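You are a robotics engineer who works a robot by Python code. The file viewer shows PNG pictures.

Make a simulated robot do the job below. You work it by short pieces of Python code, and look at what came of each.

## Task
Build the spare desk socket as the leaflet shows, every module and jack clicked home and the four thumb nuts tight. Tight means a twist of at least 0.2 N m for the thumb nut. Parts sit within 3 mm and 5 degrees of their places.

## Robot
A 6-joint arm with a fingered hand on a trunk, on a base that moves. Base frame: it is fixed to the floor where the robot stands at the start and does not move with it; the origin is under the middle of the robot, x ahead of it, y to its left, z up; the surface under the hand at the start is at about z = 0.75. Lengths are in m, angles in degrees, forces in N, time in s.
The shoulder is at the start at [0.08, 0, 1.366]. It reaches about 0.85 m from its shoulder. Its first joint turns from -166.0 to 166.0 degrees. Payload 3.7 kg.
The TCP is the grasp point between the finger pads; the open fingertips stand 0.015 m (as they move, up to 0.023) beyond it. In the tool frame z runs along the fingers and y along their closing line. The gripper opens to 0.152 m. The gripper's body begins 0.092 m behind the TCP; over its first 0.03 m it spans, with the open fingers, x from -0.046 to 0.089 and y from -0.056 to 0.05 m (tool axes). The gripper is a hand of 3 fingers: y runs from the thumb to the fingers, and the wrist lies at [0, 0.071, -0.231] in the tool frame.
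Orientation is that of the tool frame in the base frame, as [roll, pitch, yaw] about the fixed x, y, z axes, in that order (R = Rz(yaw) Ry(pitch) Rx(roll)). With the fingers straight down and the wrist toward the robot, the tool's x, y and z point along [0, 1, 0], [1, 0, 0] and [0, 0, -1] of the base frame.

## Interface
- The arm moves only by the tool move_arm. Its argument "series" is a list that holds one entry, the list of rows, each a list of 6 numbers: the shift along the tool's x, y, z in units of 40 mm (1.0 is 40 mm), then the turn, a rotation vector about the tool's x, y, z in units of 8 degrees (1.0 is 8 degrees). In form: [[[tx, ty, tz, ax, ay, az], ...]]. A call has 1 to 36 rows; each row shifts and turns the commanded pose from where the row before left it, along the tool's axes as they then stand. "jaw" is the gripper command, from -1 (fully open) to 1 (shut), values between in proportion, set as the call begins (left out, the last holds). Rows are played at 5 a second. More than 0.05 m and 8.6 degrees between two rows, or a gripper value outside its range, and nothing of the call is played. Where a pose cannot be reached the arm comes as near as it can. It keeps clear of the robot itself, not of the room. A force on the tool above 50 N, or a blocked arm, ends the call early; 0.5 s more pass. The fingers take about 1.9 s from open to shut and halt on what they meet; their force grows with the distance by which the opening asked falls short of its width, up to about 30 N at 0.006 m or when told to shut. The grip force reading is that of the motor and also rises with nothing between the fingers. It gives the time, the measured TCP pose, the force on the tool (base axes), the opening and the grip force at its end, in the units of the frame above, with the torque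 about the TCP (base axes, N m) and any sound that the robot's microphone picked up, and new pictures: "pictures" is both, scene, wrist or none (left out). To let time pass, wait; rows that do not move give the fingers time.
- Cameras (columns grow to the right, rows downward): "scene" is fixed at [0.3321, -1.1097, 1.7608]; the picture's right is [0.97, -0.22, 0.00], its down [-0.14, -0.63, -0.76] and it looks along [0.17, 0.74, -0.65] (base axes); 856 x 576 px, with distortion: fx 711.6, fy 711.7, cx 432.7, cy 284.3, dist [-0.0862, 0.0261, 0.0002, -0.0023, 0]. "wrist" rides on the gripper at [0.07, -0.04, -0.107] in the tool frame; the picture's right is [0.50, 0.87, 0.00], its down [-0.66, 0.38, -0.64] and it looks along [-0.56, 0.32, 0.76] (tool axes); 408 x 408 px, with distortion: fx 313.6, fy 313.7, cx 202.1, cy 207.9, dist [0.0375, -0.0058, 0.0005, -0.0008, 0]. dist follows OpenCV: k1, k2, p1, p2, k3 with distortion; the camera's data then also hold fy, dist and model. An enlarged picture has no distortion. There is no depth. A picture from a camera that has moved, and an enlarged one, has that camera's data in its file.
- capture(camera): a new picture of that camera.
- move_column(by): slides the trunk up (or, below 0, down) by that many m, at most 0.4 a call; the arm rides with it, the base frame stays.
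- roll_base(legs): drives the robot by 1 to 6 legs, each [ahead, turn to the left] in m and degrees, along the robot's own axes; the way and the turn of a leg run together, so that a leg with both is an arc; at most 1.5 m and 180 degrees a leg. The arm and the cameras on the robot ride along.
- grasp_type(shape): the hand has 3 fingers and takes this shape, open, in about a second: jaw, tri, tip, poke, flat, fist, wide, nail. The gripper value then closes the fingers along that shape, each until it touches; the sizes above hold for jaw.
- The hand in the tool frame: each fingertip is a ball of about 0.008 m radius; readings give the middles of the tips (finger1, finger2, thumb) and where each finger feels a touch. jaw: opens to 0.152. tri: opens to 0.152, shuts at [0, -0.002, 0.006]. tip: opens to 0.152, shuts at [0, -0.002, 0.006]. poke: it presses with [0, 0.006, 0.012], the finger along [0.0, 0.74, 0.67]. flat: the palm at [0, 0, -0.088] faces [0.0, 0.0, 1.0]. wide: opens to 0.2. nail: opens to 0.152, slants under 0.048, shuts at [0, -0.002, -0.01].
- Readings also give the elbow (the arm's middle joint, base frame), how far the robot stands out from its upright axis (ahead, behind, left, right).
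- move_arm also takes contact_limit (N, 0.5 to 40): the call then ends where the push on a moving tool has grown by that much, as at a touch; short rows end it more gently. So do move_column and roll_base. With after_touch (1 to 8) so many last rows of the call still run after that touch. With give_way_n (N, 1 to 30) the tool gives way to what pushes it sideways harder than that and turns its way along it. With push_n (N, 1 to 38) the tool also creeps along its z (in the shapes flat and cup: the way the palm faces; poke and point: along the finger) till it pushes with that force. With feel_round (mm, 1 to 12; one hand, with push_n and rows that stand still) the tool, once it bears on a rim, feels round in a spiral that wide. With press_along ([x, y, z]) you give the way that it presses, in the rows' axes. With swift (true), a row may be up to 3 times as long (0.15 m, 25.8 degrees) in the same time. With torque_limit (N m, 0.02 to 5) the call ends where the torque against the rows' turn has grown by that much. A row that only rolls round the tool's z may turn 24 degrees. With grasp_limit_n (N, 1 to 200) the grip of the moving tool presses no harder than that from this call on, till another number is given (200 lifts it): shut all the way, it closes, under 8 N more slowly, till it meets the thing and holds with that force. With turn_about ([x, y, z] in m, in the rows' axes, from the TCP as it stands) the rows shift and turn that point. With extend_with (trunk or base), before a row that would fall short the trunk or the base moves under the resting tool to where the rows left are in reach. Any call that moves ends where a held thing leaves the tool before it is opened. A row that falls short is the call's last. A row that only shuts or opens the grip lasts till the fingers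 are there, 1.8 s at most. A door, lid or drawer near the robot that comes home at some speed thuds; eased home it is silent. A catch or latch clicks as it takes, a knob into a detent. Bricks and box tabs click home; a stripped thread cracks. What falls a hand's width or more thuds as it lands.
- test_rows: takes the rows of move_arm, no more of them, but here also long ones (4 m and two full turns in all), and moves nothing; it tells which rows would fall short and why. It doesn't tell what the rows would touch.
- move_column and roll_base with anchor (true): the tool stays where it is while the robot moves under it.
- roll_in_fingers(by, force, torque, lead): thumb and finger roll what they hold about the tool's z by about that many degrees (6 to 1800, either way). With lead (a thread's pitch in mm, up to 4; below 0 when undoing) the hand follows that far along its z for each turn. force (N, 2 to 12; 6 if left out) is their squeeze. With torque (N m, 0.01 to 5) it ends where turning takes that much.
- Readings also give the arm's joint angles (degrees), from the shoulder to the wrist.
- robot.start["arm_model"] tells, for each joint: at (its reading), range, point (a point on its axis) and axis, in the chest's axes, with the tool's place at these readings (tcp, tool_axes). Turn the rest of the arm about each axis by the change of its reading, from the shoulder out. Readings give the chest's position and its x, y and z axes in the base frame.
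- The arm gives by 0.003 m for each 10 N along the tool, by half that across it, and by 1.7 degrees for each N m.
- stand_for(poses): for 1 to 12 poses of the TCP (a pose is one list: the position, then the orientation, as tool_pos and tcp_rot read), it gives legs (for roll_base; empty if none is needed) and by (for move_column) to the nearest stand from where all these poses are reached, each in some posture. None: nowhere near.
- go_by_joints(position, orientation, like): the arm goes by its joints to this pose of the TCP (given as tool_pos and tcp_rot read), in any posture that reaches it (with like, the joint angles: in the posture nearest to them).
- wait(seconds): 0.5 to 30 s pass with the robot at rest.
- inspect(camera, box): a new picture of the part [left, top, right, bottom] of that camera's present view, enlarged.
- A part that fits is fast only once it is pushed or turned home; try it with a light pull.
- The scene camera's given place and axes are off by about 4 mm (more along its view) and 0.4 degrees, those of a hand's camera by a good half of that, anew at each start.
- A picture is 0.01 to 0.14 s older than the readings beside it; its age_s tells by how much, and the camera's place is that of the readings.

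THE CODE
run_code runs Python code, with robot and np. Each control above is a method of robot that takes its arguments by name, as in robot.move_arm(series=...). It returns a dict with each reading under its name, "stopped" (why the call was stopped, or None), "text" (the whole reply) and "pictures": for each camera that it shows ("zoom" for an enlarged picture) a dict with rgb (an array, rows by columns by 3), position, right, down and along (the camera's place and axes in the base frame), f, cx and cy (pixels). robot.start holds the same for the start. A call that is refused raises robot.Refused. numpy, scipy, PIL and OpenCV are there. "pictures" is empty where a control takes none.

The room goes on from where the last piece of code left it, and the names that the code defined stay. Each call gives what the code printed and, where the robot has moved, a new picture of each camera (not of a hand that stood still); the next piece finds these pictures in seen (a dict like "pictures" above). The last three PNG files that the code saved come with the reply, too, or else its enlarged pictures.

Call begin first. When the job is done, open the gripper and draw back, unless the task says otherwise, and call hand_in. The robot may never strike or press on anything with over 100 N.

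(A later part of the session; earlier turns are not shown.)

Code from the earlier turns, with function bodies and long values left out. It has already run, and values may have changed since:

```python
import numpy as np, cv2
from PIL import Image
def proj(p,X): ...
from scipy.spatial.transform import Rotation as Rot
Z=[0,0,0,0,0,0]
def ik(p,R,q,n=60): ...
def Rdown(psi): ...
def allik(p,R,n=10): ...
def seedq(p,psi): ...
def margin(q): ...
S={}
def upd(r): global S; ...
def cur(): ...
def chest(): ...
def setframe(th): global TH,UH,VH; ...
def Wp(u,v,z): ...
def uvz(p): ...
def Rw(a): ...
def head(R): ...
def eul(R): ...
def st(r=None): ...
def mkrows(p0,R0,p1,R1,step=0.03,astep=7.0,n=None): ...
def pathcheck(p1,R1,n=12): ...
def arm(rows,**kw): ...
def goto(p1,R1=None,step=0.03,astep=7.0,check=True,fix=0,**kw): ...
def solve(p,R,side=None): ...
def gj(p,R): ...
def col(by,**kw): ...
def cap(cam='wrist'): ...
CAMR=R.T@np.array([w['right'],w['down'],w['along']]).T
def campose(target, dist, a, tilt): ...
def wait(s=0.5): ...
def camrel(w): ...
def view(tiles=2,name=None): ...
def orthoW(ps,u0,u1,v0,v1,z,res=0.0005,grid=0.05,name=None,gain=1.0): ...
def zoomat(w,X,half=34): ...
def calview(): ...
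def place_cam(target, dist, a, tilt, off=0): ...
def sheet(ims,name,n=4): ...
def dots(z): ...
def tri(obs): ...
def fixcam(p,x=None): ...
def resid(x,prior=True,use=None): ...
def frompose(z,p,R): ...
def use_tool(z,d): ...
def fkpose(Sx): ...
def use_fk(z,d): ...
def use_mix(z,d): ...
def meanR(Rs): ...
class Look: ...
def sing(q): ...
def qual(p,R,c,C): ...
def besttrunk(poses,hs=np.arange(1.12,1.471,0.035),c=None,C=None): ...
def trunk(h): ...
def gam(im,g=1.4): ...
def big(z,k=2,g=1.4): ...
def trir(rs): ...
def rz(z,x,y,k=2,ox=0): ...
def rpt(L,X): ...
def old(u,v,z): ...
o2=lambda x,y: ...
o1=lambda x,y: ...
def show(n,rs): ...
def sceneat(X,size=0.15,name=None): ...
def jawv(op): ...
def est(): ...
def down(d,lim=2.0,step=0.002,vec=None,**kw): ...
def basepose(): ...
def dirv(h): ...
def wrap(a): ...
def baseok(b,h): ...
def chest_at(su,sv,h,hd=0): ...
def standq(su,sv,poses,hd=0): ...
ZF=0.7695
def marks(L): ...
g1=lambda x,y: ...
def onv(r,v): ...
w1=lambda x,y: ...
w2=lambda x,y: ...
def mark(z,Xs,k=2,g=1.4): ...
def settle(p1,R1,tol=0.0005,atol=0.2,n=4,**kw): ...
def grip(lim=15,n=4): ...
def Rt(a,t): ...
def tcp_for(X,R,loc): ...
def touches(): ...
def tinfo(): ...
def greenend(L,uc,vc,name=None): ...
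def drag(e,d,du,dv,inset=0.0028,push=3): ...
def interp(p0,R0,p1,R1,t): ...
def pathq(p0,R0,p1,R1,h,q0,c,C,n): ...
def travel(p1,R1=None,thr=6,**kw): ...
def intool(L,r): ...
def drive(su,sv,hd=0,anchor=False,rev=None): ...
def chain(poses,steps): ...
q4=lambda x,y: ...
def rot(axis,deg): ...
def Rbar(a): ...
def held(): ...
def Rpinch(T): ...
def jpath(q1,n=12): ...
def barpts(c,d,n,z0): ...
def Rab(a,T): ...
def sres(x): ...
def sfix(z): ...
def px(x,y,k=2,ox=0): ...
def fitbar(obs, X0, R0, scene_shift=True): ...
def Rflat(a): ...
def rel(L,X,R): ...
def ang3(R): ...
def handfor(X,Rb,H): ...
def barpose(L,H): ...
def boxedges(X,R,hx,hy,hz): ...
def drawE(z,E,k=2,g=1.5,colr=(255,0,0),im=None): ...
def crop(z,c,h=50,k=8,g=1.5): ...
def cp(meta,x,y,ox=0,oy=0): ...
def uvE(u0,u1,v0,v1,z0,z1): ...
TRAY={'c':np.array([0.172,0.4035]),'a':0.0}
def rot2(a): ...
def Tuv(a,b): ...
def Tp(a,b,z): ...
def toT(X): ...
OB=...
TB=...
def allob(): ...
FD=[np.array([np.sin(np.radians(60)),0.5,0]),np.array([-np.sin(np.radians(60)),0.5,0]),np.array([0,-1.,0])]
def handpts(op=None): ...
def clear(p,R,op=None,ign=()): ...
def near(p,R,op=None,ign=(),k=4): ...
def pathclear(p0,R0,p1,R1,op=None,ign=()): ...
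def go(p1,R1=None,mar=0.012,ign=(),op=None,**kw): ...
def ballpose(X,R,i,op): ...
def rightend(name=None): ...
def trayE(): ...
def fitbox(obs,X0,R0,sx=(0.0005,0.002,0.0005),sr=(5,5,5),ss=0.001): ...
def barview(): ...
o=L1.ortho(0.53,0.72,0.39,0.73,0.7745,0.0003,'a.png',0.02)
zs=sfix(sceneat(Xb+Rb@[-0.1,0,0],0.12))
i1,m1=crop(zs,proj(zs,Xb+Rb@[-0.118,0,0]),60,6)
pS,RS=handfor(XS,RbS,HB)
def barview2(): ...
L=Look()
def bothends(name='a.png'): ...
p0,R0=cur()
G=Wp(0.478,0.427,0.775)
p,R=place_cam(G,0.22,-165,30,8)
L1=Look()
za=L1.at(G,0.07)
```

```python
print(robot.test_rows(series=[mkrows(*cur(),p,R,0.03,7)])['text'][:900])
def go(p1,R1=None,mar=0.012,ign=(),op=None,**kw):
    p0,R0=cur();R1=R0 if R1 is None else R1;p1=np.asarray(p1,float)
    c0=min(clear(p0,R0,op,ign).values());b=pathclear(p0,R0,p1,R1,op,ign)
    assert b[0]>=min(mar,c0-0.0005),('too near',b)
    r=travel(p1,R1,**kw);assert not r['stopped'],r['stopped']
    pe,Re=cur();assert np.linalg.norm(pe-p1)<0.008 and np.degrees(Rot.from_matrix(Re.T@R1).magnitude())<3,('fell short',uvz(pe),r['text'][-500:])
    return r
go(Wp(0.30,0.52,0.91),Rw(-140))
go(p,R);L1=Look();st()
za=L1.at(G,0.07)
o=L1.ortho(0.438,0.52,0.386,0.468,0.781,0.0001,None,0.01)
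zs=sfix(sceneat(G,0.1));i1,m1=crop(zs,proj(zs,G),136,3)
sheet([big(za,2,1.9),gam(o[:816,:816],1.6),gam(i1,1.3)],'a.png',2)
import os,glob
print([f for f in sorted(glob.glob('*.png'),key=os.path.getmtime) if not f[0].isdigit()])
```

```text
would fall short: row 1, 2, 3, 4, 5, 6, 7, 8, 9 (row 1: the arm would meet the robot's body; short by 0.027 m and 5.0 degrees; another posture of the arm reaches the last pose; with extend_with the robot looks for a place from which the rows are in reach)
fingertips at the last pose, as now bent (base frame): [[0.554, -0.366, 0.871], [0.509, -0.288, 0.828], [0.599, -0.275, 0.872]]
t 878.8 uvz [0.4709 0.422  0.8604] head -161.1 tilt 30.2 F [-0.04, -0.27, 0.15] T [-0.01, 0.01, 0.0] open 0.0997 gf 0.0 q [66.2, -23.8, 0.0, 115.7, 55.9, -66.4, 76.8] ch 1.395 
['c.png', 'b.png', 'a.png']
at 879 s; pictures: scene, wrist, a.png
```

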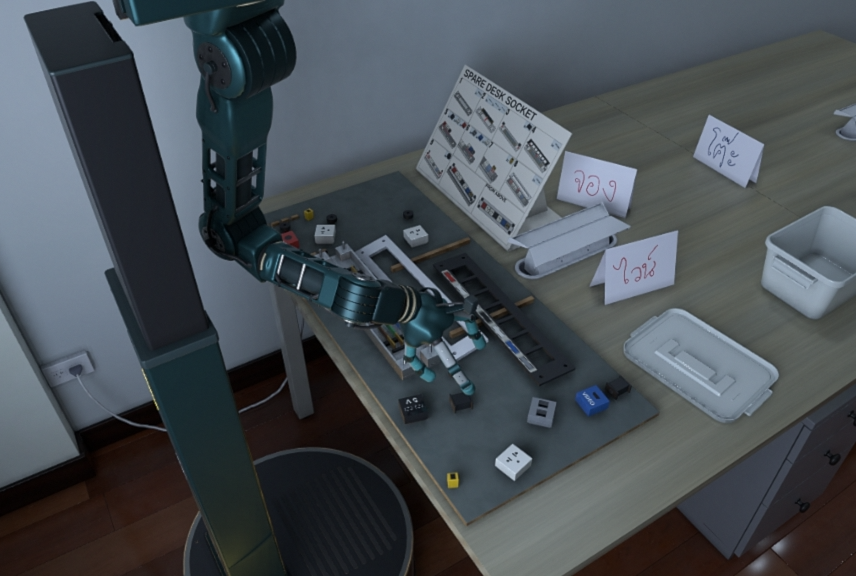

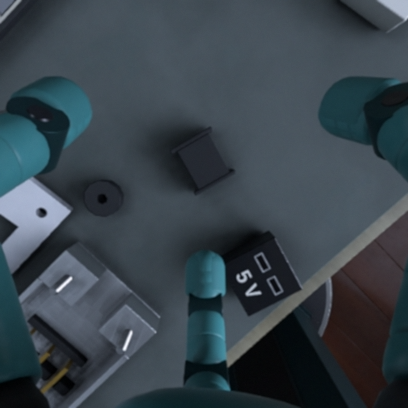

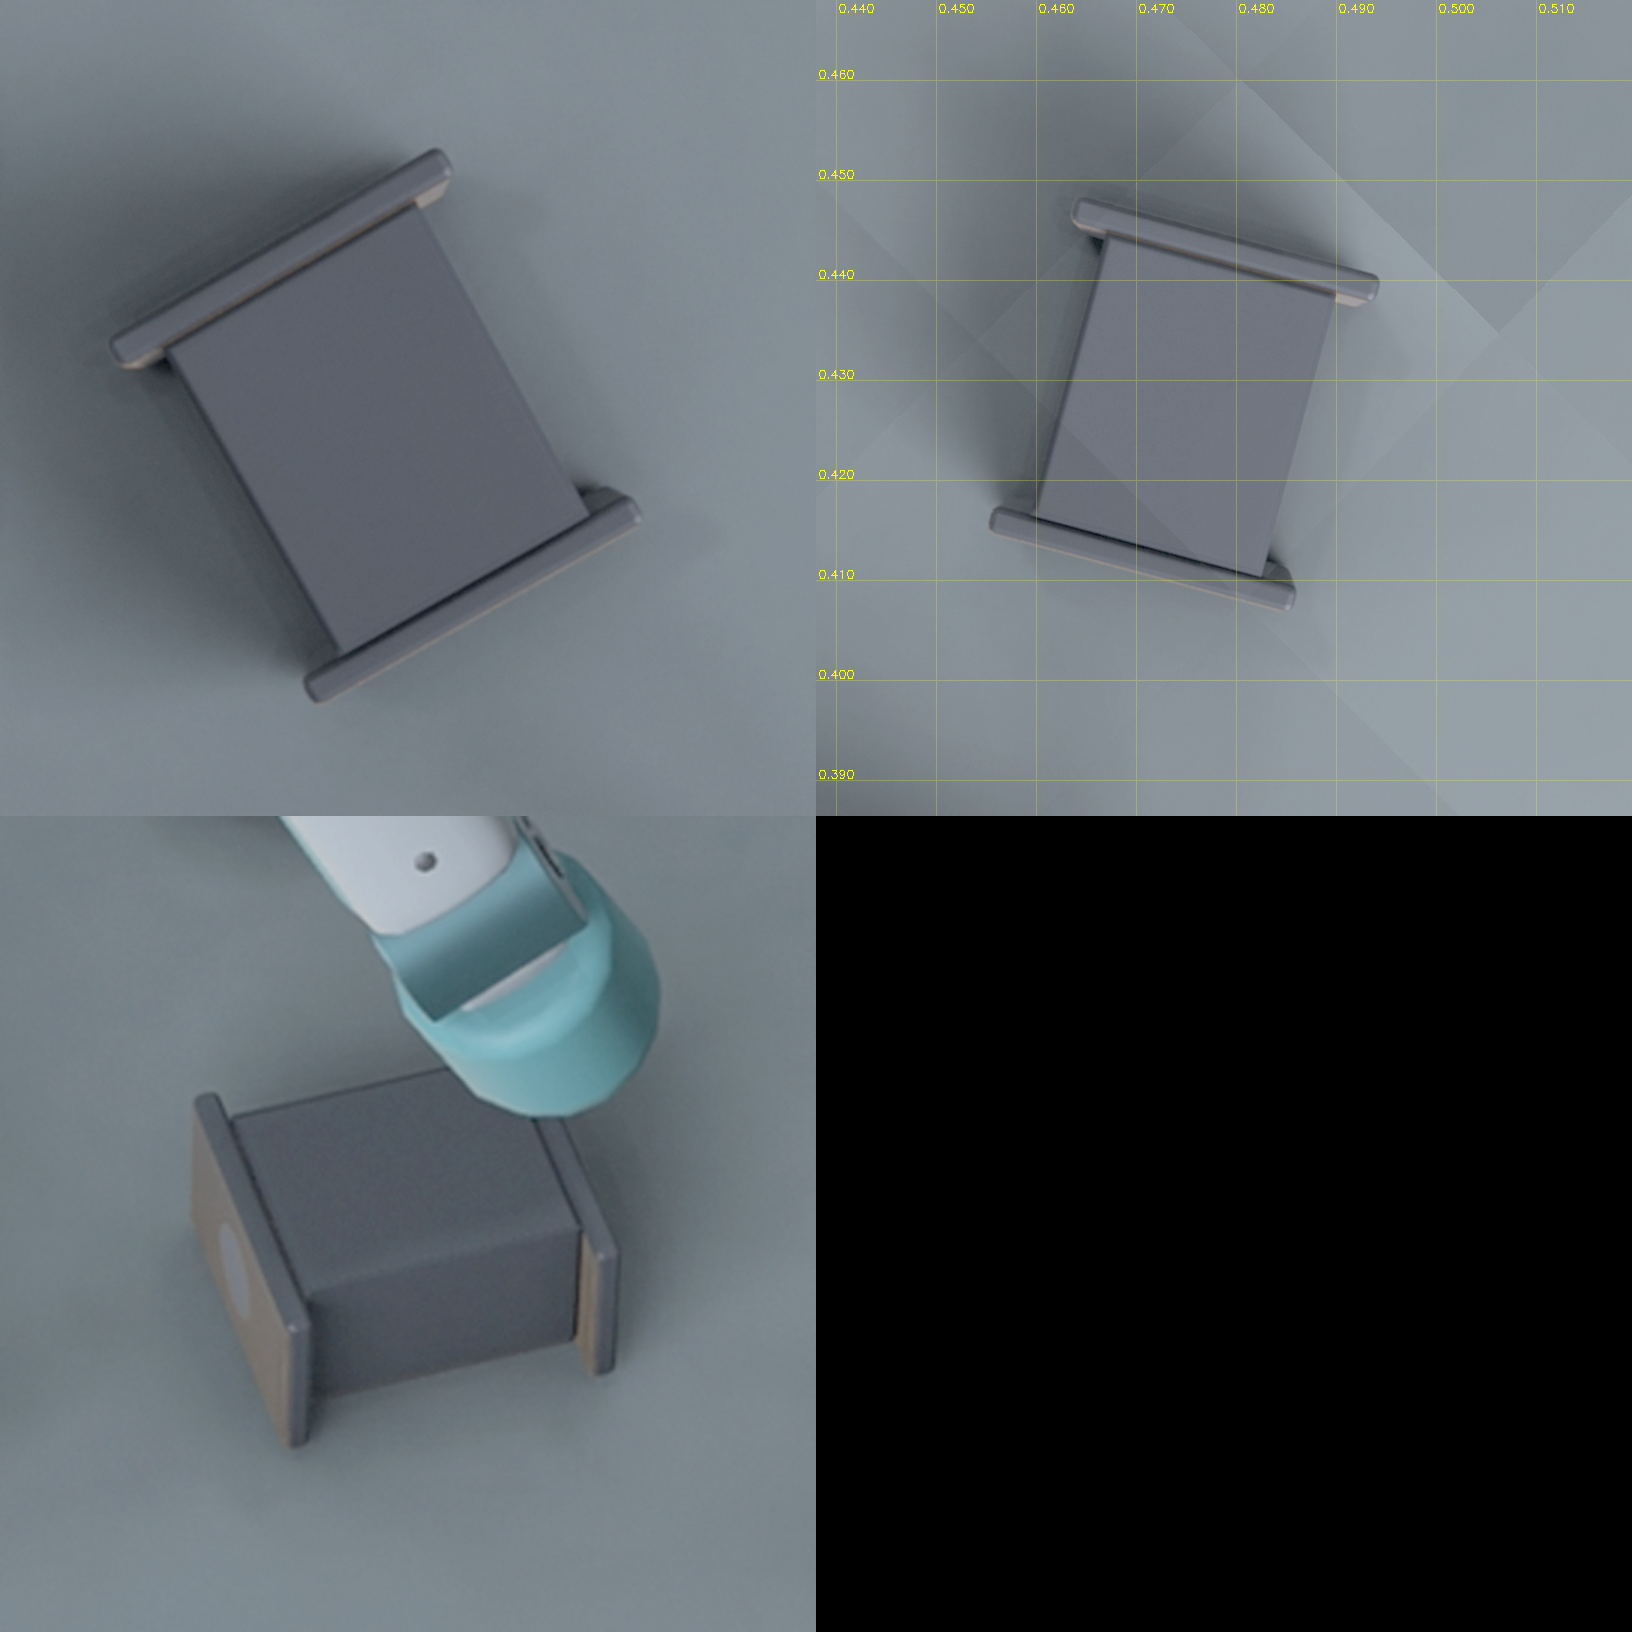

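```python
OB['grom1']=(0.4749,0.4275,-15,0.016,0.01735,0.780)
def shoulder(): b,h=basepose();return b+0.08*dirv(h)
def polar(p,R,s=None):
    s=shoulder() if s is None else np.asarray(s);d=uvz(p)[:2]-s;rad=np.degrees(np.arctan2(-d[0],d[1]));hd=head(R)
    return np.linalg.norm(d),rad,wrap(hd-rad),Rw(hd).T@R
def sgn(): return 1 if S['joint angles'][6]<0 else -1
def unpolar(d,rad,rl,T,z): return Wp(*(shoulder()+d*dirv(rad)),z),Rw(rad+rl)@T
def sweep(p1,R1,step=0.03,astep=7):
    p0,R0=cur();a0=polar(p0,R0);a1=polar(p1,R1);s=sgn()
    r0=a0[2] if a0[2]*s>0 else a0[2]+360*s;r1=a1[2] if a1[2]*s>0 else a1[2]+360*s
    n=int(max(abs(a1[1]-a0[1])/28,abs(r1-r0)/45))+1;rv=Rot.from_matrix(a0[3].T@a1[3]).as_rotvec()
    for k in range(1,n+1):
        t=k/n;d=a0[0]+(a1[0]-a0[0])*t
        if k<n:d=max(d,0.31)
        go(*unpolar(d,a0[1]+(a1[1]-a0[1])*t,r0+(r1-r0)*t,a0[3]@Rot.from_rotvec(rv*t).as_matrix(),p0[2]+(p1[2]-p0[2])*t),step=step,astep=astep)
def rise(z=0.89,step=0.02):
    p0,R0=cur()
    if p0[2]<z-0.004: go(np.r_[p0[:2],z],R0,step=step)
def flip(rad=None):
    rise();p0,R0=cur();a0=polar(p0,R0);s=sgn();rad=a0[1] if rad is None else rad
    sweep(*unpolar(0.37,rad,s*140,np.eye(3),0.99))
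    if S['chest position'][2]<1.43: trunk(1.46)
    r=gj(*unpolar(0.37,rad,-s*140,np.eye(3),0.99));assert not r['stopped'],r['stopped'];assert sgn()==-s
def hop(p1,R1,z=0.89,**kw):
    # to the place above p1, at height z or more
    p1=np.r_[p1[:2],max(z,p1[2])];rise(z);a1=polar(p1,R1)
    m,q=solve(p1,R1)
    want=1 if a1[2]>0 else -1
    if want!=sgn(): flip((polar(*cur())[1]+a1[1])/2)
    sweep(p1,R1,**kw)
def restand(su,sv):
    s=shoulder()
    if np.linalg.norm(s-[su,sv])<0.025:return
    rise();left=su<s[0]
    sweep(*unpolar(0.34,-45 if left else 25,sgn()*130,np.eye(3),0.95))
    d=np.array([su,sv])-s;h=np.degrees(np.arctan2(-d[0],d[1]))
    drive(su,sv,rev=bool(abs(h)>110))
def stands(groups,k=4):
    out=[]
    for su in np.arange(-0.03,0.66,0.04):
        for sv in np.arange(-0.04,0.22,0.04):
            if not all(baseok(np.array([su,sv-0.08]),h) for h in(-110,-60,0,60,110)):continue
            sc_=[]
            for p,R in groups:
                d,rad,rl,T=polar(p,R,[su,sv]);sc_+=[(d-0.26)*300,(0.57-d)*300,abs(rl)-88,170-abs(rl)]
            out.append((min(sc_),su,sv))
    out.sort(reverse=True)
    for s_,su,sv in out[:k]:
        print('%.2f %.2f score %.0f'%(su,sv,s_),[(round(polar(p,R,[su,sv])[2]),max(standq(su,sv,[(p,R),(p+[0,0,0.06],R)])[1])) for p,R in groups])
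    return out[0][1:]
def pinch2(X,axis_head,tilt,r,side=1):
    # thumb and finger1 on a line through X; finger2 looks to heading axis_head
    R=Rw(axis_head+60)@Rot.from_rotvec(CAMR[:,0]*np.radians(-tilt)).as_matrix()
    return np.asarray(X)-R@((FD[0]+FD[2])/2*r+[0,0,0.006]),R
pp,Rp=pinch2(Tp(0.18525,-0.005,0.7835),180,18,0.028);print(uvz(pp),head(Rp),np.round(toT(pp+Rp@(FD[1]*0.025+[0,0,0.006])),4),near(pp,Rp,0.036))
pk,Rk=pinch2(Wp(0.4749,0.4275,0.7745),75,18,0.028);print(uvz(pk),head(Rk),near(pk,Rk,0.056))
stands([(pk,Rk),(pp,Rp)])
```

```text
[0.35423165 0.39261597 0.79353255] -118.8145580554471 [ 0.1853 -0.0421  0.7956] [('t_blockRn', -2.4), ('t_near', -2.4), ('studRn', 2.7), ('t_floor', 5.0)]
[0.46383222 0.43047527 0.78453255] 136.1854419445529 [('mat', 3.5), ('grom1', 4.5), ('table', 14.0), ('nut4', 14.0)]
0.49 0.00 score 32 [(133, 47.0), (-138, 32.0)]
0.45 0.00 score 32 [(138, 40.0), (-133, 28.0)]
0.45 0.04 score 32 [(138, 39.0), (-134, 32.0)]
0.49 0.04 score 30 [(132, 47.0), (-140, 35.0)]
at 879 s; pictures: none, as the robot has not moved
```

```python
X=Wp(0.4858,0.4083,0.7605);print('19 mm is',3*np.linalg.norm(proj(zs,X+[0,0,0.019])-proj(zs,X)),'px; seen ~122')
restand(0.45,0.04)
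GX=Wp(0.4749,0.4275,0.770);GR=Rflat(75)
pk,Rk=pinch2(GX+GR@[0,0.004,0.0045],75,22,0.029);print(uvz(pk),head(Rk),near(pk,Rk,0.058))
arm([Z],jaw=jawv(0.058))
hop(pk,Rk);go(pk+[0,0,0.035],Rk,step=0.02)
L=Look();st()
def gromE(X,R,h=0.0095): return boxedges(X+R@[0.0161,0,0],R,0.00125,0.0159,h)+boxedges(X-R@[0.0161,0,0],R,0.00125,0.0159,h)
z1=L.at(GX,0.07);Image.fromarray(drawE(z1,gromE(GX,GR),2,1.9)).save('a.png')
```

```text
19 mm is 122.81937958939787 px; seen ~122
legs [[0.0, 46.759], [-0.249, 0.0], [0.0, -46.909]] shoulder [0.452 0.036] hd -0.9 None
[0.46022424 0.4314443  0.78549486] 136.7860815965446 [('mat', 3.2), ('grom1', 5.4), ('table', 13.7), ('nut4', 14.6)]
t 903.8 uvz [0.4613 0.4328 0.8205] head 136.6 tilt 21.7 F [-0.01, -0.17, -0.2] T [-0.03, 0.0, -0.04] open 0.0594 gf 0.1 q [6.7, 6.5, 0.0, 74.3, -6.9, -47.5, -132.6] ch 1.461
at 904 s; pictures: scene, wrist, a.png
```

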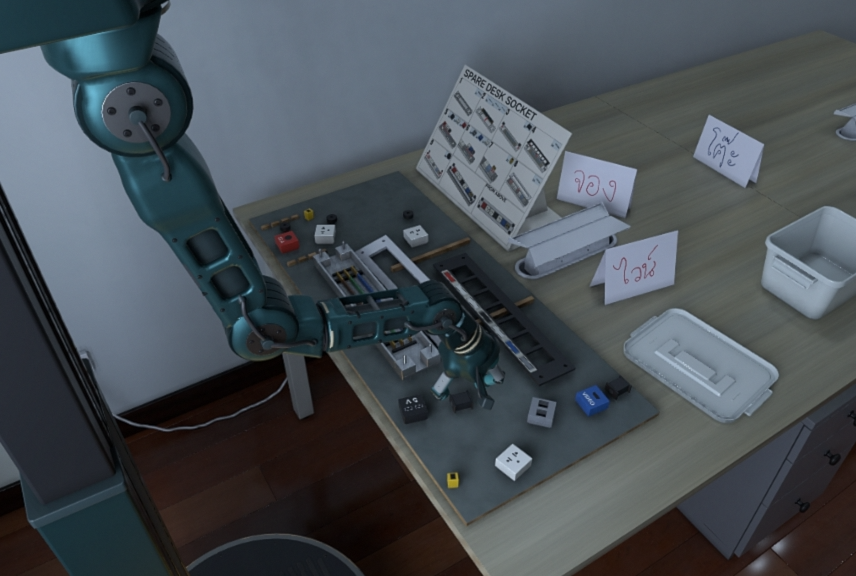

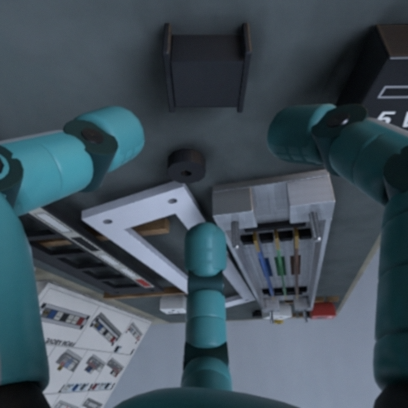

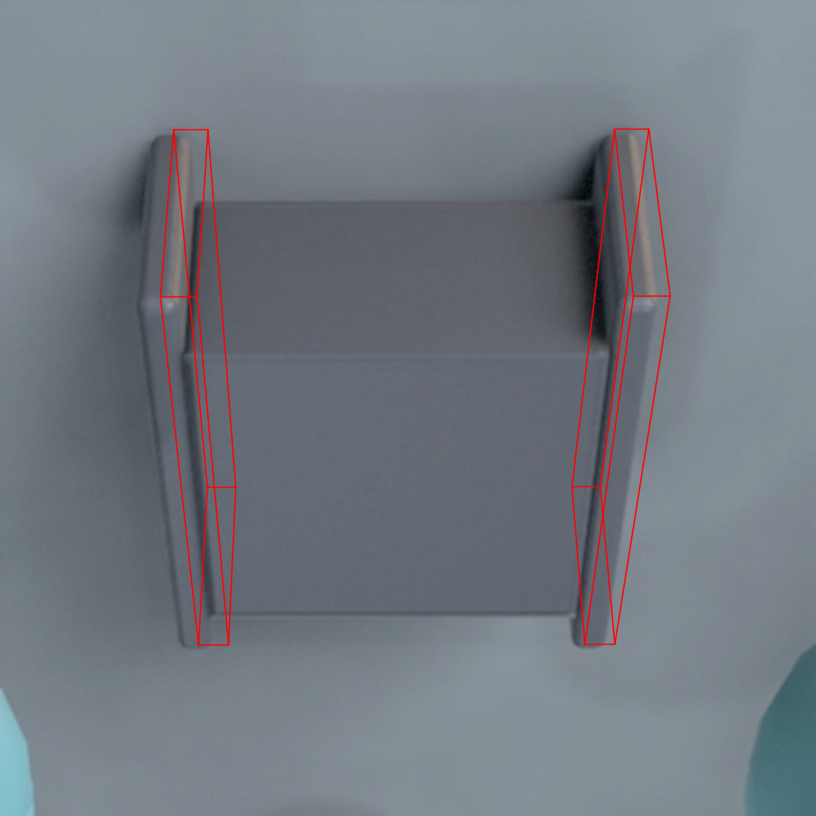

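```python
GX=GX+GR@[0.0011,0,0]
pk,Rk=pinch2(GX+GR@[0,0.004,0.0045],75,22,0.029)
go(pk+[0,0,0.012],Rk,step=0.01,mar=0.002)
L=settle(pk,Rk,n=3,contact_limit=2);st()
arm([Z]*5,jaw=jawv(0.034),grasp_limit_n=10);wait(0.5);st();print(S['fingertips'])
L=Look()
z1=L.at(GX,0.07);Image.fromarray(drawE(z1,gromE(GX,GR),2,1.9)).save('a.png')
```

```text
settle 2 err uvz mm [0.5 0.1 0.2] rot [-0.12 -0.2   0.07]
t 907.7 uvz [0.4597 0.4322 0.7848] head 136.8 tilt 22.3 F [0.01, 0.34, -0.02] T [-0.02, 0.03, -0.01] open 0.0594 gf 0.1 q [6.9, 9.1, 0.0, 62.3, -7.4, -38.0, -131.3] ch 1.461 
t 910.0 uvz [0.4597 0.4322 0.7848] head 136.8 tilt 22.3 F [0.53, 0.43, -0.24] T [0.01, -0.01, 0.02] open 0.0368 gf 10.1 q [6.9, 9.1, 0.0, 62.3, -7.4, -38.0, -131.4] ch 1.461 
   | touch: [[0.0209, 0.0092, 0.0061], -, [0.0024, -0.022, 0.0062]]
[[0.0233, 0.0126, 0.0061], [-0.0084, 0.0051, 0.0002], [0.0003, -0.0276, 0.0063]]
at 911 s; pictures: scene, wrist, a.png
```

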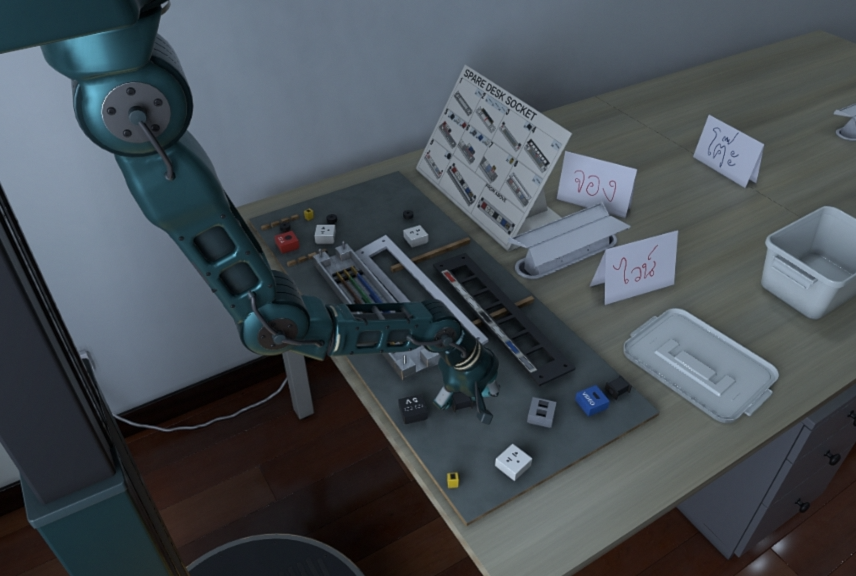

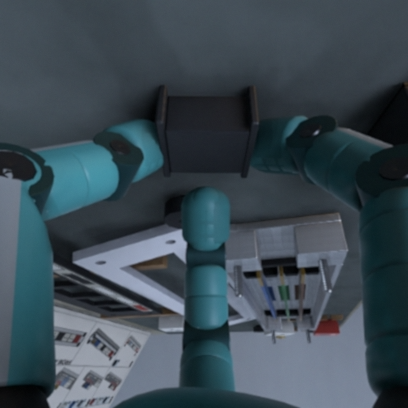

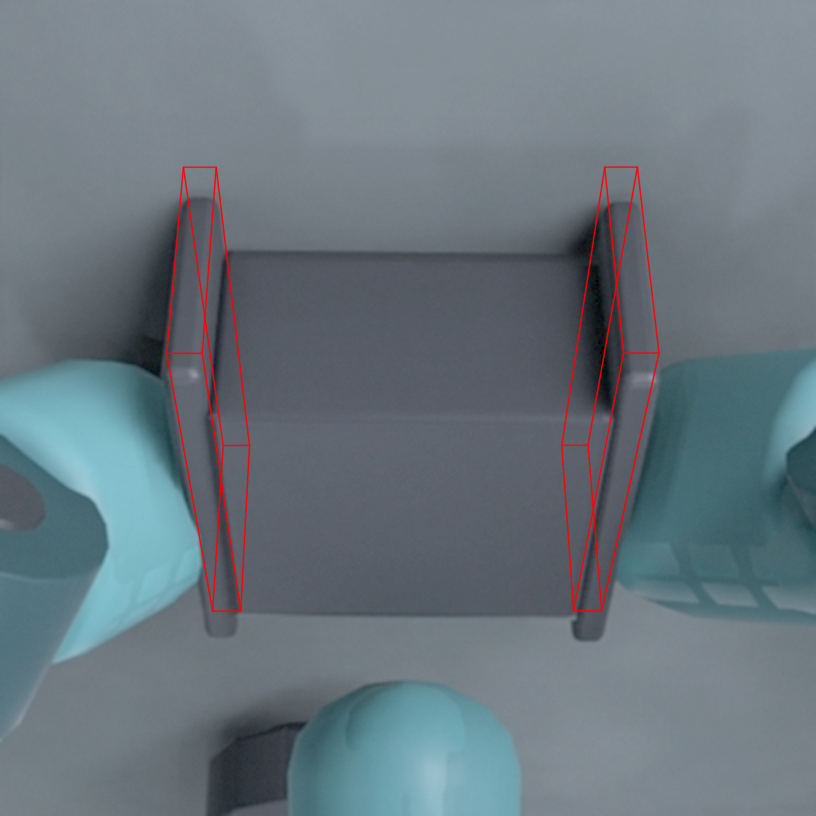

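```python
TIPS2=[list(t) for t in S['fingertips']]
def handpts(op=None):
    P=[];tips=S['fingertips'] if op is None else (op if isinstance(op,list) else [d*(op/2+0.008)+[0,0,0.006] for d in FD])
    for i,d in enumerate(FD):
        r=np.linalg.norm(np.array(tips[i])[:2]);zt=tips[i][2];cu=np.clip((0.005-zt)/0.005,0,1.5)
        ch=[(r,zt,0.0093),(r+0.012+0.008*cu,-0.018+0.001*cu,0.0105),(max(0.053,r+0.008),-0.047,0.012),(0.038,-0.092,0.013)]
        for (r0,z0,q0),(r1,z1,q1) in zip(ch[:-1],ch[1:]):
            for t in np.linspace(0,1,6)[:-1]: P.append(np.r_[d*(r0+(r1-r0)*t)+[0,0,z0+(z1-z0)*t],q0+(q1-q0)*t])
    P+=[[0,0,-0.135,0.05],[0.07,-0.04,-0.115,0.025],[0,0.071,-0.231,0.06]]
    return np.array(P)
for tilt in(25,32,38):
  for off in(0,0.004,0.007):
    pp,Rp=pinch2(Tp(0.18525,off,0.7835+0.001),180,tilt,0.027)
    print(tilt,off,near(pp,Rp,TIPS2,k=3),besttrunk([(pp,Rp),(pp+[0,0,0.06],Rp)])[1][-6:])
for tilt in(32,38):
    pk,Rk=pinch2(GX+GR@[0,-0.002,0.0045],75,tilt,0.029);print(near(pk,Rk,0.058),besttrunk([(pk,Rk),(pk+[0,0,0.06],Rk)]))
```

```text
25 0 [('studRn', -7.7), ('t_blockRn', 1.3), ('t_blockRf', 5.2)] [6.0, 11.0, 17.0, 23.0, 17.0, -1.0]
25 0.004 [('studRn', -4.4), ('t_blockRn', 1.3), ('t_blockRf', 2.8)] [6.0, 12.0, 18.0, 24.0, 13.0, -1.0]
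25 0.007 [('studRn', -2.0), ('t_blockRn', 1.4), ('t_blockRf', 1.4)] [6.0, 12.0, 18.0, 24.0, 10.0, -1.0]
32 0 [('studRn', -4.2), ('t_blockRn', 3.5), ('t_blockRf', 4.7)] [4.0, 10.0, 16.0, 13.0, -1.0, -1.0]
32 0.004 [('studRn', -0.3), ('t_blockRf', 2.6), ('t_blockRn', 3.5)] [5.0, 10.0, 16.0, 8.0, -1.0, -1.0]
32 0.007 [('t_blockRf', 1.4), ('studRn', 2.6), ('t_blockRn', 3.9)] [5.0, 11.0, 17.0, 0.0, -1.0, -1.0]
38 0 [('studRn', -0.8), ('t_blockRf', 4.3), ('t_blockRn', 5.1)] [4.0, 10.0, 9.0, -1.0, -1.0, -1.0]
38 0.004 [('t_blockRf', 2.5), ('studRn', 3.0), ('t_floor', 5.3)] [4.0, 10.0, 0.0, -1.0, -1.0, -1.0]
38 0.007 [('t_blockRf', 1.4), ('t_far', 4.9), ('t_floor', 5.3)] [5.0, 11.0, -1.0, -1.0, -1.0, -1.0]
[('mat', 2.6), ('grom1', 4.3), ('table', 13.1), ('black', 15.7)] (np.float64(1.3299999999999996), [-1.0, -1.0, 7.0, 14.0, 22.0, 29.0, 30.0, 28.0, 27.0, 24.0, 21.0])
[('mat', 2.2), ('grom1', 4.3), ('table', 12.7), ('black', 15.7)] (np.float64(1.2949999999999997), [-1.0, 2.0, 9.0, 16.0, 24.0, 28.0, 26.0, 23.0, 20.0, 15.0, 7.0])
at 911 s; pictures: none, as the robot has not moved
```

```python
arm([Z]*4,jaw=jawv(0.058));st()
GX=GX+GR@[0,0.0022,0];OB['grom1']=(*uvz(GX)[:2],-15,0.016,0.0175,0.780)
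pk,Rk=pinch2(GX+GR@[0,-0.0045,0.0045],75,34,0.029)
go(pk,Rk,step=0.005,astep=3,mar=0.001)
L=settle(pk,Rk,n=3,contact_limit=2);st()
z0=L.at(GX,0.07)
arm([Z]*5,jaw=jawv(0.034),grasp_limit_n=10);wait(0.5);st();print(S['fingertips'])
L=Look()
z1=L.at(GX,0.07);sheet([drawE(z0,gromE(GX,GR),2,1.9),big(z1,2,1.9)],'a.png',2)
```

```text
t 912.5 uvz [0.4597 0.4322 0.7848] head 136.8 tilt 22.3 F [0.16, -0.1, -0.09] T [0.01, 0.01, -0.02] open 0.058 gf 0.0 q [6.9, 9.1, 0.0, 62.3, -7.4, -38.0, -131.3] ch 1.461 
settle 2 err uvz mm [0.5 0.5 0.2] rot [-0.02 -0.48 -0.04]
t 916.4 uvz [0.4681 0.4298 0.7875] head 139.5 tilt 34.4 F [0.1, -0.16, 0.1] T [-0.01, 0.0, 0.02] open 0.058 gf 0.1 q [16.8, 10.4, 0.0, 56.8, 19.7, -35.0, -154.9] ch 1.461 
t 919.0 uvz [0.4681 0.4297 0.7874] head 139.5 tilt 34.4 F [0.14, -0.09, 0.14] T [0.01, -0.01, 0.0] open 0.0369 gf 9.4 q [16.8, 10.4, 0.0, 56.8, 19.7, -34.9, -154.9] ch 1.461 
   | touch: [[0.0204, 0.0084, 0.0054], -, [0.0032, -0.0224, 0.0064]]
[[0.023, 0.0137, 0.0055], [-0.0109, 0.0058, 0.0006], [-0.001, -0.0267, 0.0063]]
at 919 s; pictures: scene, wrist, a.png
```

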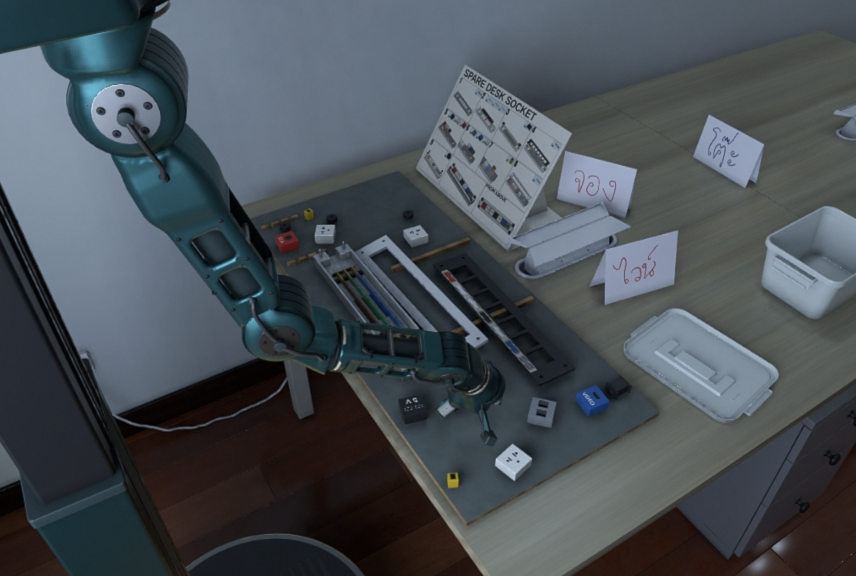

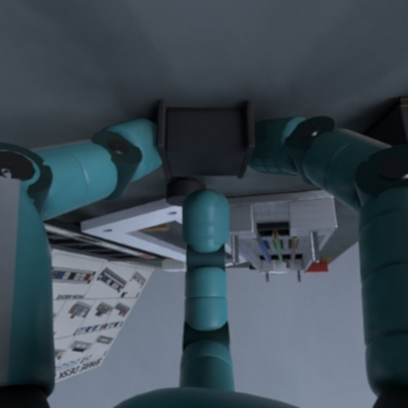

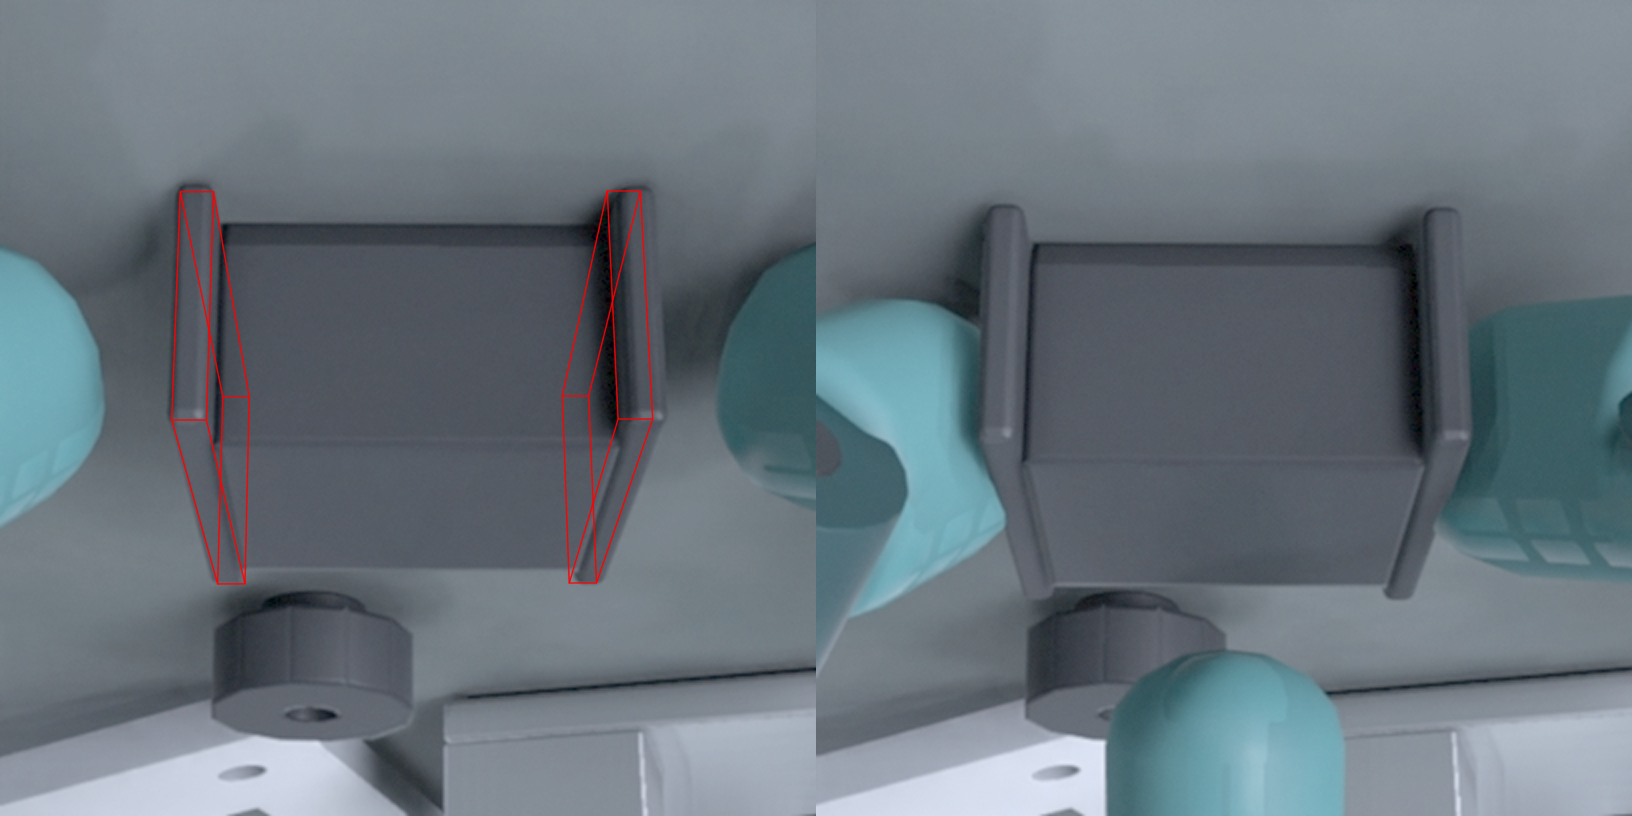

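```python
fx,fy,fz=0.0163,0.0159,0.0095
obs=[(z1,[fx,-fy,-fz],px(1005,205,2,816),0),(z1,[fx,-fy,fz],px(997,438,2,816),0),(z1,[fx,fy,fz],px(1040,599,2,816),0),
(z1,[-fx,-fy,-fz],px(1442,208,2,816),0),(z1,[-fx,-fy,fz],px(1454,438,2,816),0),(z1,[-fx,fy,fz],px(1398,599,2,816),0)]
X2,R2=fitbox(obs,GX+GR@[0,0.002,0],GR,sx=(0.003,0.003,0.0006),sr=(0.7,0.7,5));print(uvz(X2),ang3(R2))
HG=rel(L,X2,R2);print(HG[0])
def gromE(X,R,h=0.0095): return boxedges(X+R@[0.0163,0,0],R,0.00125,0.0159,h)+boxedges(X-R@[0.0163,0,0],R,0.00125,0.0159,h)
del OB['grom1']
p0,R0=cur();goto(p0+[0,0,0.012],R0,step=0.004);goto(p0+[0,0,0.05],R0,step=0.015);st()
L=Look();Xg,Rg=barpose(L,HG)
z1=L.at(Xg,0.07);Image.fromarray(drawE(z1,gromE(Xg,Rg),2,1.9)).save('a.png')
XS=Tp(0.18525,0,ZF+0.0095);pS,RS=handfor(XS,Rflat(180+TRAY['a']),HG);print(uvz(pS),head(RS),near(pS,RS))
for s_ in[(0.45,0.04),(0.42,0.1),(0.4,0.14),(0.45,0.14),(0.36,0.12)]: print(s_,standq(*s_,[(pS,RS),(pS+[0,0,0.08],RS)]))
```

```text
res [ 0.7  0.5  0.5 -0.4  0.2 -0.5 -0.5  0.  -0.6 -0.3 -0.3 -0.5  0.   0.
  0.   0.1 -0.6  2.2  0.1  0.1 -0.1]
[0.47297381 0.4294159  0.77133118] [9.000e-02 6.000e-02 7.475e+01]
[ 0.01056357 -0.00698581  0.01070854]
t 921.4 uvz [0.4656 0.4301 0.8358] head 139.6 tilt 34.3 F [-1.0, 0.4, -0.3] T [0.02, 0.01, 0.0] open 0.0369 gf 9.6 q [16.4, 6.0, 0.0, 74.4, 14.8, -47.5, -148.4] ch 1.461 
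   | touch: [[0.0199, 0.0078, 0.005], -, [0.0032, -0.0229, 0.0057]]
[0.35501699 0.40469127 0.79497632] -115.37796760818917 [('studRn', -1.8), ('t_blockRf', 2.9), ('t_blockRn', 3.2), ('t_floor', 3.4)]
(0.45, 0.04) (np.float64(1.3649999999999995), [-1.0, -1.0, -1.0, -1.0, -1.0, 1.0, 6.0, 12.0, -1.0, -1.0, -1.0])
(0.42, 0.1) (np.float64(1.4349999999999994), [-1.0, -1.0, -1.0, -1.0, -1.0, -1.0, -1.0, 4.0, 10.0, 16.0, -1.0])
(0.4, 0.14) (np.float64(1.4699999999999993), [-1.0, -1.0, -1.0, -1.0, -1.0, -1.0, -1.0, -1.0, 5.0, 12.0, 18.0])
(0.45, 0.14) (np.float64(1.4699999999999993), [-1.0, -1.0, -1.0, -1.0, -1.0, -1.0, -1.0, 4.0, 10.0, 16.0, 22.0])
(0.36, 0.12) (np.float64(1.4349999999999994), [-1.0, -1.0, -1.0, -1.0, -1.0, -1.0, -1.0, -1.0, 4.0, 10.0, 4.0])
at 922 s; pictures: scene, wrist, a.png
```

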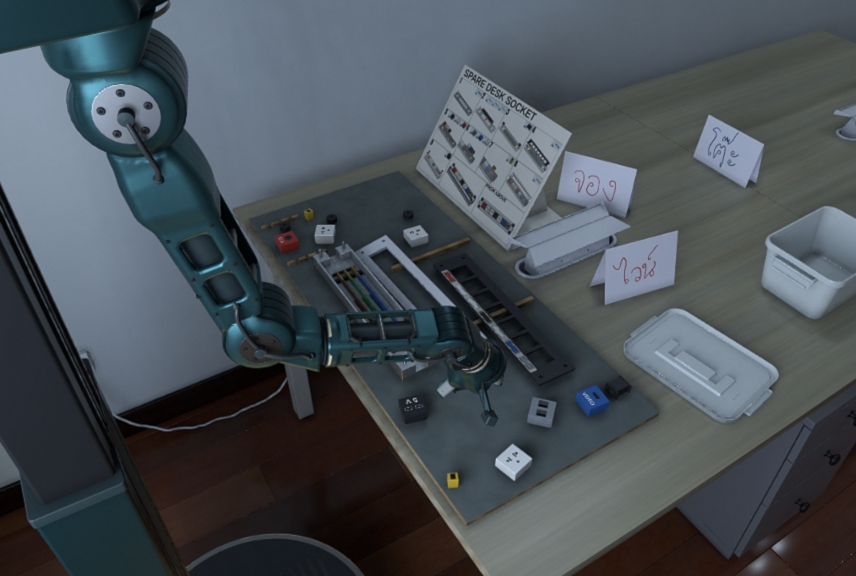

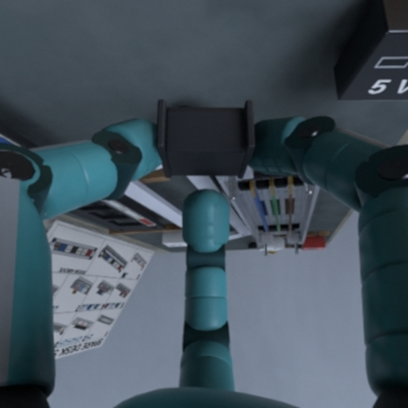

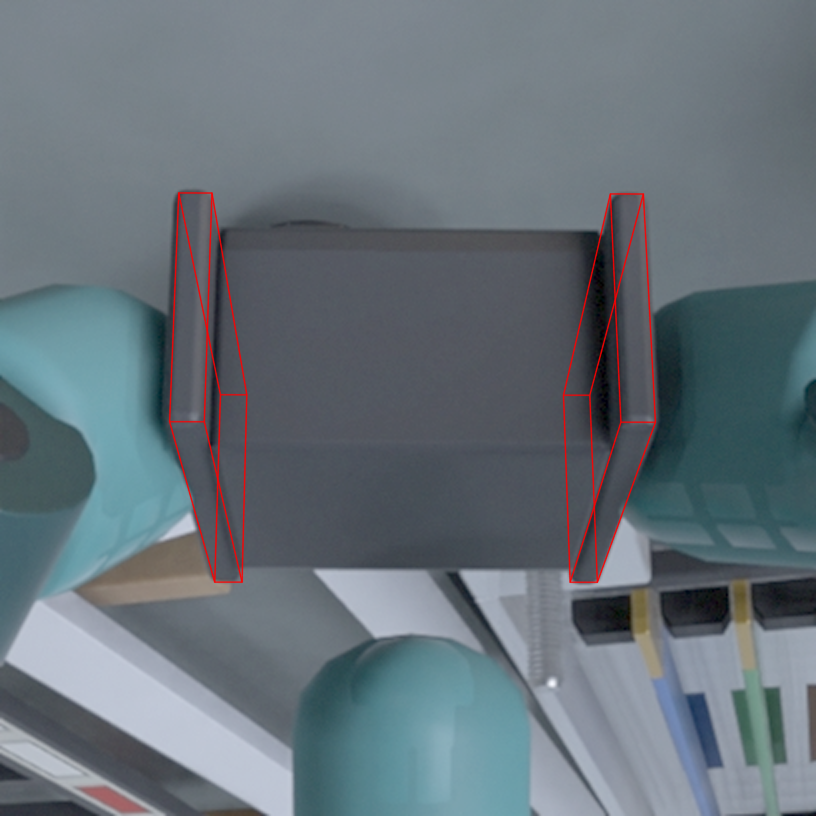

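```python
for s_ in[(0.5,0.1),(0.5,0.15),(0.55,0.12),(0.55,0.16),(0.5,0.2),(0.6,0.12)]: print(s_,baseok(np.array([s_[0],s_[1]-0.08]),0),standq(*s_,[(pS,RS),(pS+[0,0,0.09],RS)]))
R60=handfor(XS,Rflat(TRAY['a']),HG)
for s_ in[(0.45,0.04),(0.3,0.0),(0.2,0.0),(0.2,-0.08)]: print('near side',s_,standq(*s_,[R60,(R60[0]+[0,0,0.09],R60[1])]))
```

```text
(0.5, 0.1) True (np.float64(1.4349999999999994), [-1.0, -1.0, -1.0, -1.0, -1.0, -1.0, 4.0, 9.0, 15.0, 18.0, -1.0])
(0.5, 0.15) True (np.float64(1.4699999999999993), [-1.0, -1.0, -1.0, -1.0, -1.0, -1.0, 1.0, 7.0, 13.0, 19.0, 23.0])
(0.55, 0.12) True (np.float64(1.4349999999999994), [-1.0, -1.0, -1.0, -1.0, -1.0, 2.0, 7.0, 13.0, 18.0, 22.0, -1.0])
(0.55, 0.16) True (np.float64(1.4699999999999993), [-1.0, -1.0, -1.0, -1.0, -1.0, 0.0, 5.0, 10.0, 14.0, 18.0, 20.0])
(0.5, 0.2) True (np.float64(1.4699999999999993), [-1.0, -1.0, -1.0, -1.0, -1.0, -1.0, 0.0, 6.0, 12.0, 18.0, 24.0])
(0.6, 0.12) True (np.float64(1.3999999999999995), [-1.0, -1.0, -1.0, -1.0, -1.0, 1.0, 5.0, 9.0, 14.0, 5.0, -1.0])
near side (0.45, 0.04) (np.float64(1.4699999999999993), [-1.0, -1.0, -1.0, -1.0, -1.0, -1.0, -1.0, -1.0, 5.0, 11.0, 18.0])
near side (0.3, 0.0) (np.float64(1.4699999999999993), [-1.0, -1.0, -1.0, -1.0, -1.0, 3.0, 9.0, 15.0, 21.0, 28.0, 34.0])
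near side (0.2, 0.0) (np.float64(1.4699999999999993), [-1.0, -1.0, -1.0, -1.0, 5.0, 11.0, 18.0, 24.0, 31.0, 37.0, 39.0])
near side (0.2, -0.08) (np.float64(1.3999999999999995), [-1.0, -1.0, -1.0, 4.0, 10.0, 15.0, 21.0, 27.0, 34.0, 28.0, -1.0])
at 922 s; pictures: none, as the robot has not moved
```

```python
restand(0.5,0.16)
hop(pS,RS,z=0.88);st()
go(pS+[0,0,0.05],RS,step=0.015);st()
def gview(g=1.9):
    global zs,z1,i1,m1,Xg,Rg
    Xg,Rg=barpose(L,HG);print('grommet',np.round(toT(Xg),4),ang3(Rg@rot([0,0,1],180)),near(L.p,L.R,k=2))
    E=gromE(Xg,Rg)+trayE()
    z1=L.at((Xg+XS+[0,0,0.01])/2,0.085)
    zs=sfix(sceneat(Xg,0.12));i1,m1=crop(zs,proj(zs,(Xg+XS)/2),136,3)
    im=drawE(zs,E,3,1.6);x0,y0,k=m1;i2=np.pad(im,((600,600),(600,600),(0,0)))[y0*3+600:y0*3+1416,x0*3+600:x0*3+1416]
    sheet([drawE(z1,E,2,g),i2,big(z1,2,g),i1],'a.png',2)
L=Look();gview()
```

```text
legs [[0.0, -20.244], [0.134, 0.0], [0.0, 21.194]] shoulder [0.498 0.158] hd -0.4 None
Traceback (most recent call last):
  File "code140", line 2, in <module>
    hop(pS,RS,z=0.88);st()
    ~~~^^^^^^^^^^^^^^
  File "code133", line 30, in hop
    if want!=sgn(): flip((polar(*cur())[1]+a1[1])/2)
                    ~~~~^^^^^^^^^^^^^^^^^^^^^^^^^^^^
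  File "code133", line 24, in flip
    r=gj(*unpolar(0.37,rad,-s*140,np.eye(3),0.99));assert not r['stopped'],r['stopped'];assert sgn()==-s
  File "code8", line 65, in gj
    return upd(robot.go_by_joints(position=[float(x) for x in p],orientation=eul(R),like=[float(x) for x in q]))
               ~~~~~~~~~~~~~~~~~~^^^^^^^^^^^^^^^^^^^^^^^^^^^^^^^^^^^^^^^^^^^^^^^^^^^^^^^^^^^^^^^^^^^^^^^^^^^^^^
Refused: it found no way there; nothing moved
at 929 s; pictures: scene, wrist
```

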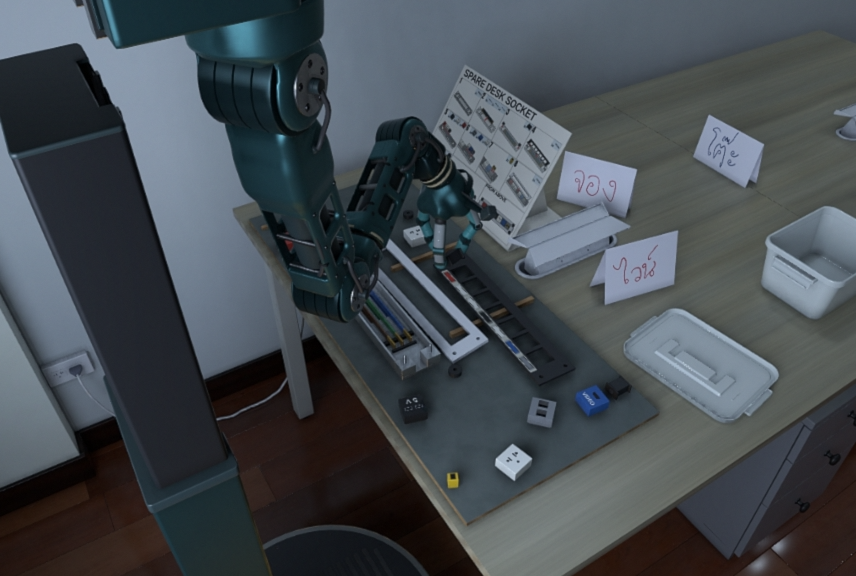

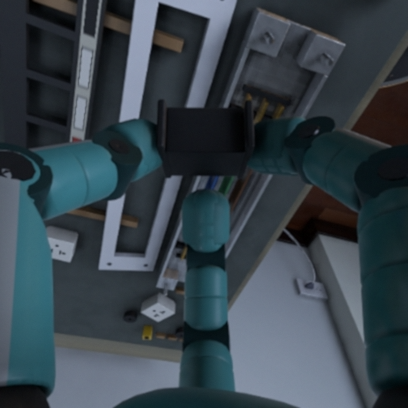

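```python
st()
def flip(rad=None):
    rise();s=sgn();rad0=polar(*cur())[1] if rad is None else rad
    for d,rad,rl,z in[(0.37,rad0,140,0.99),(0.34,-10,140,1.0),(0.32,-30,125,1.02),(0.34,0,155,1.05),(0.30,-20,115,1.0)]:
        sweep(*unpolar(d,rad,s*rl,np.eye(3),z))
        if S['chest position'][2]<1.43: trunk(1.46)
        try:
            r=gj(*unpolar(d,rad,-s*rl,np.eye(3),z));assert not r['stopped'],r['stopped'];assert sgn()==-s;print('flipped at',d,rad,rl,z);return
        except robot.Refused as ex: print('refused',d,rad,rl,z,ex)
    raise RuntimeError('no flip')
flip(0);st()
```

```text
t 929.4 uvz [0.3242 0.4863 0.9928] head 167.8 tilt 0.3 F [0.9, -0.1, -0.1] T [-0.02, 0.01, 0.01] open 0.037 gf 10.0 q [-36.4, 6.8, 0.0, 112.3, -28.9, -90.1, -139.3] ch 1.460 
   | touch: [[0.0206, 0.0089, 0.0053], -, [0.0028, -0.0223, 0.0062]]
refused 0.37 0 140 0.99 it found no way there; nothing moved
refused 0.34 -10 140 1.0 it found no way there; nothing moved
refused 0.32 -30 125 1.02 it found no way there; nothing moved
refused 0.34 0 155 1.05 it found no way there; nothing moved
refused 0.3 -20 115 1.0 it found no way there; nothing moved
Traceback (most recent call last):
  File "code141", line 11, in <module>
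    flip(0);st()
    ~~~~^^^
  File "code141", line 10, in flip
    raise RuntimeError('no flip')
RuntimeError: no flip
at 940 s; pictures: scene, wrist
```

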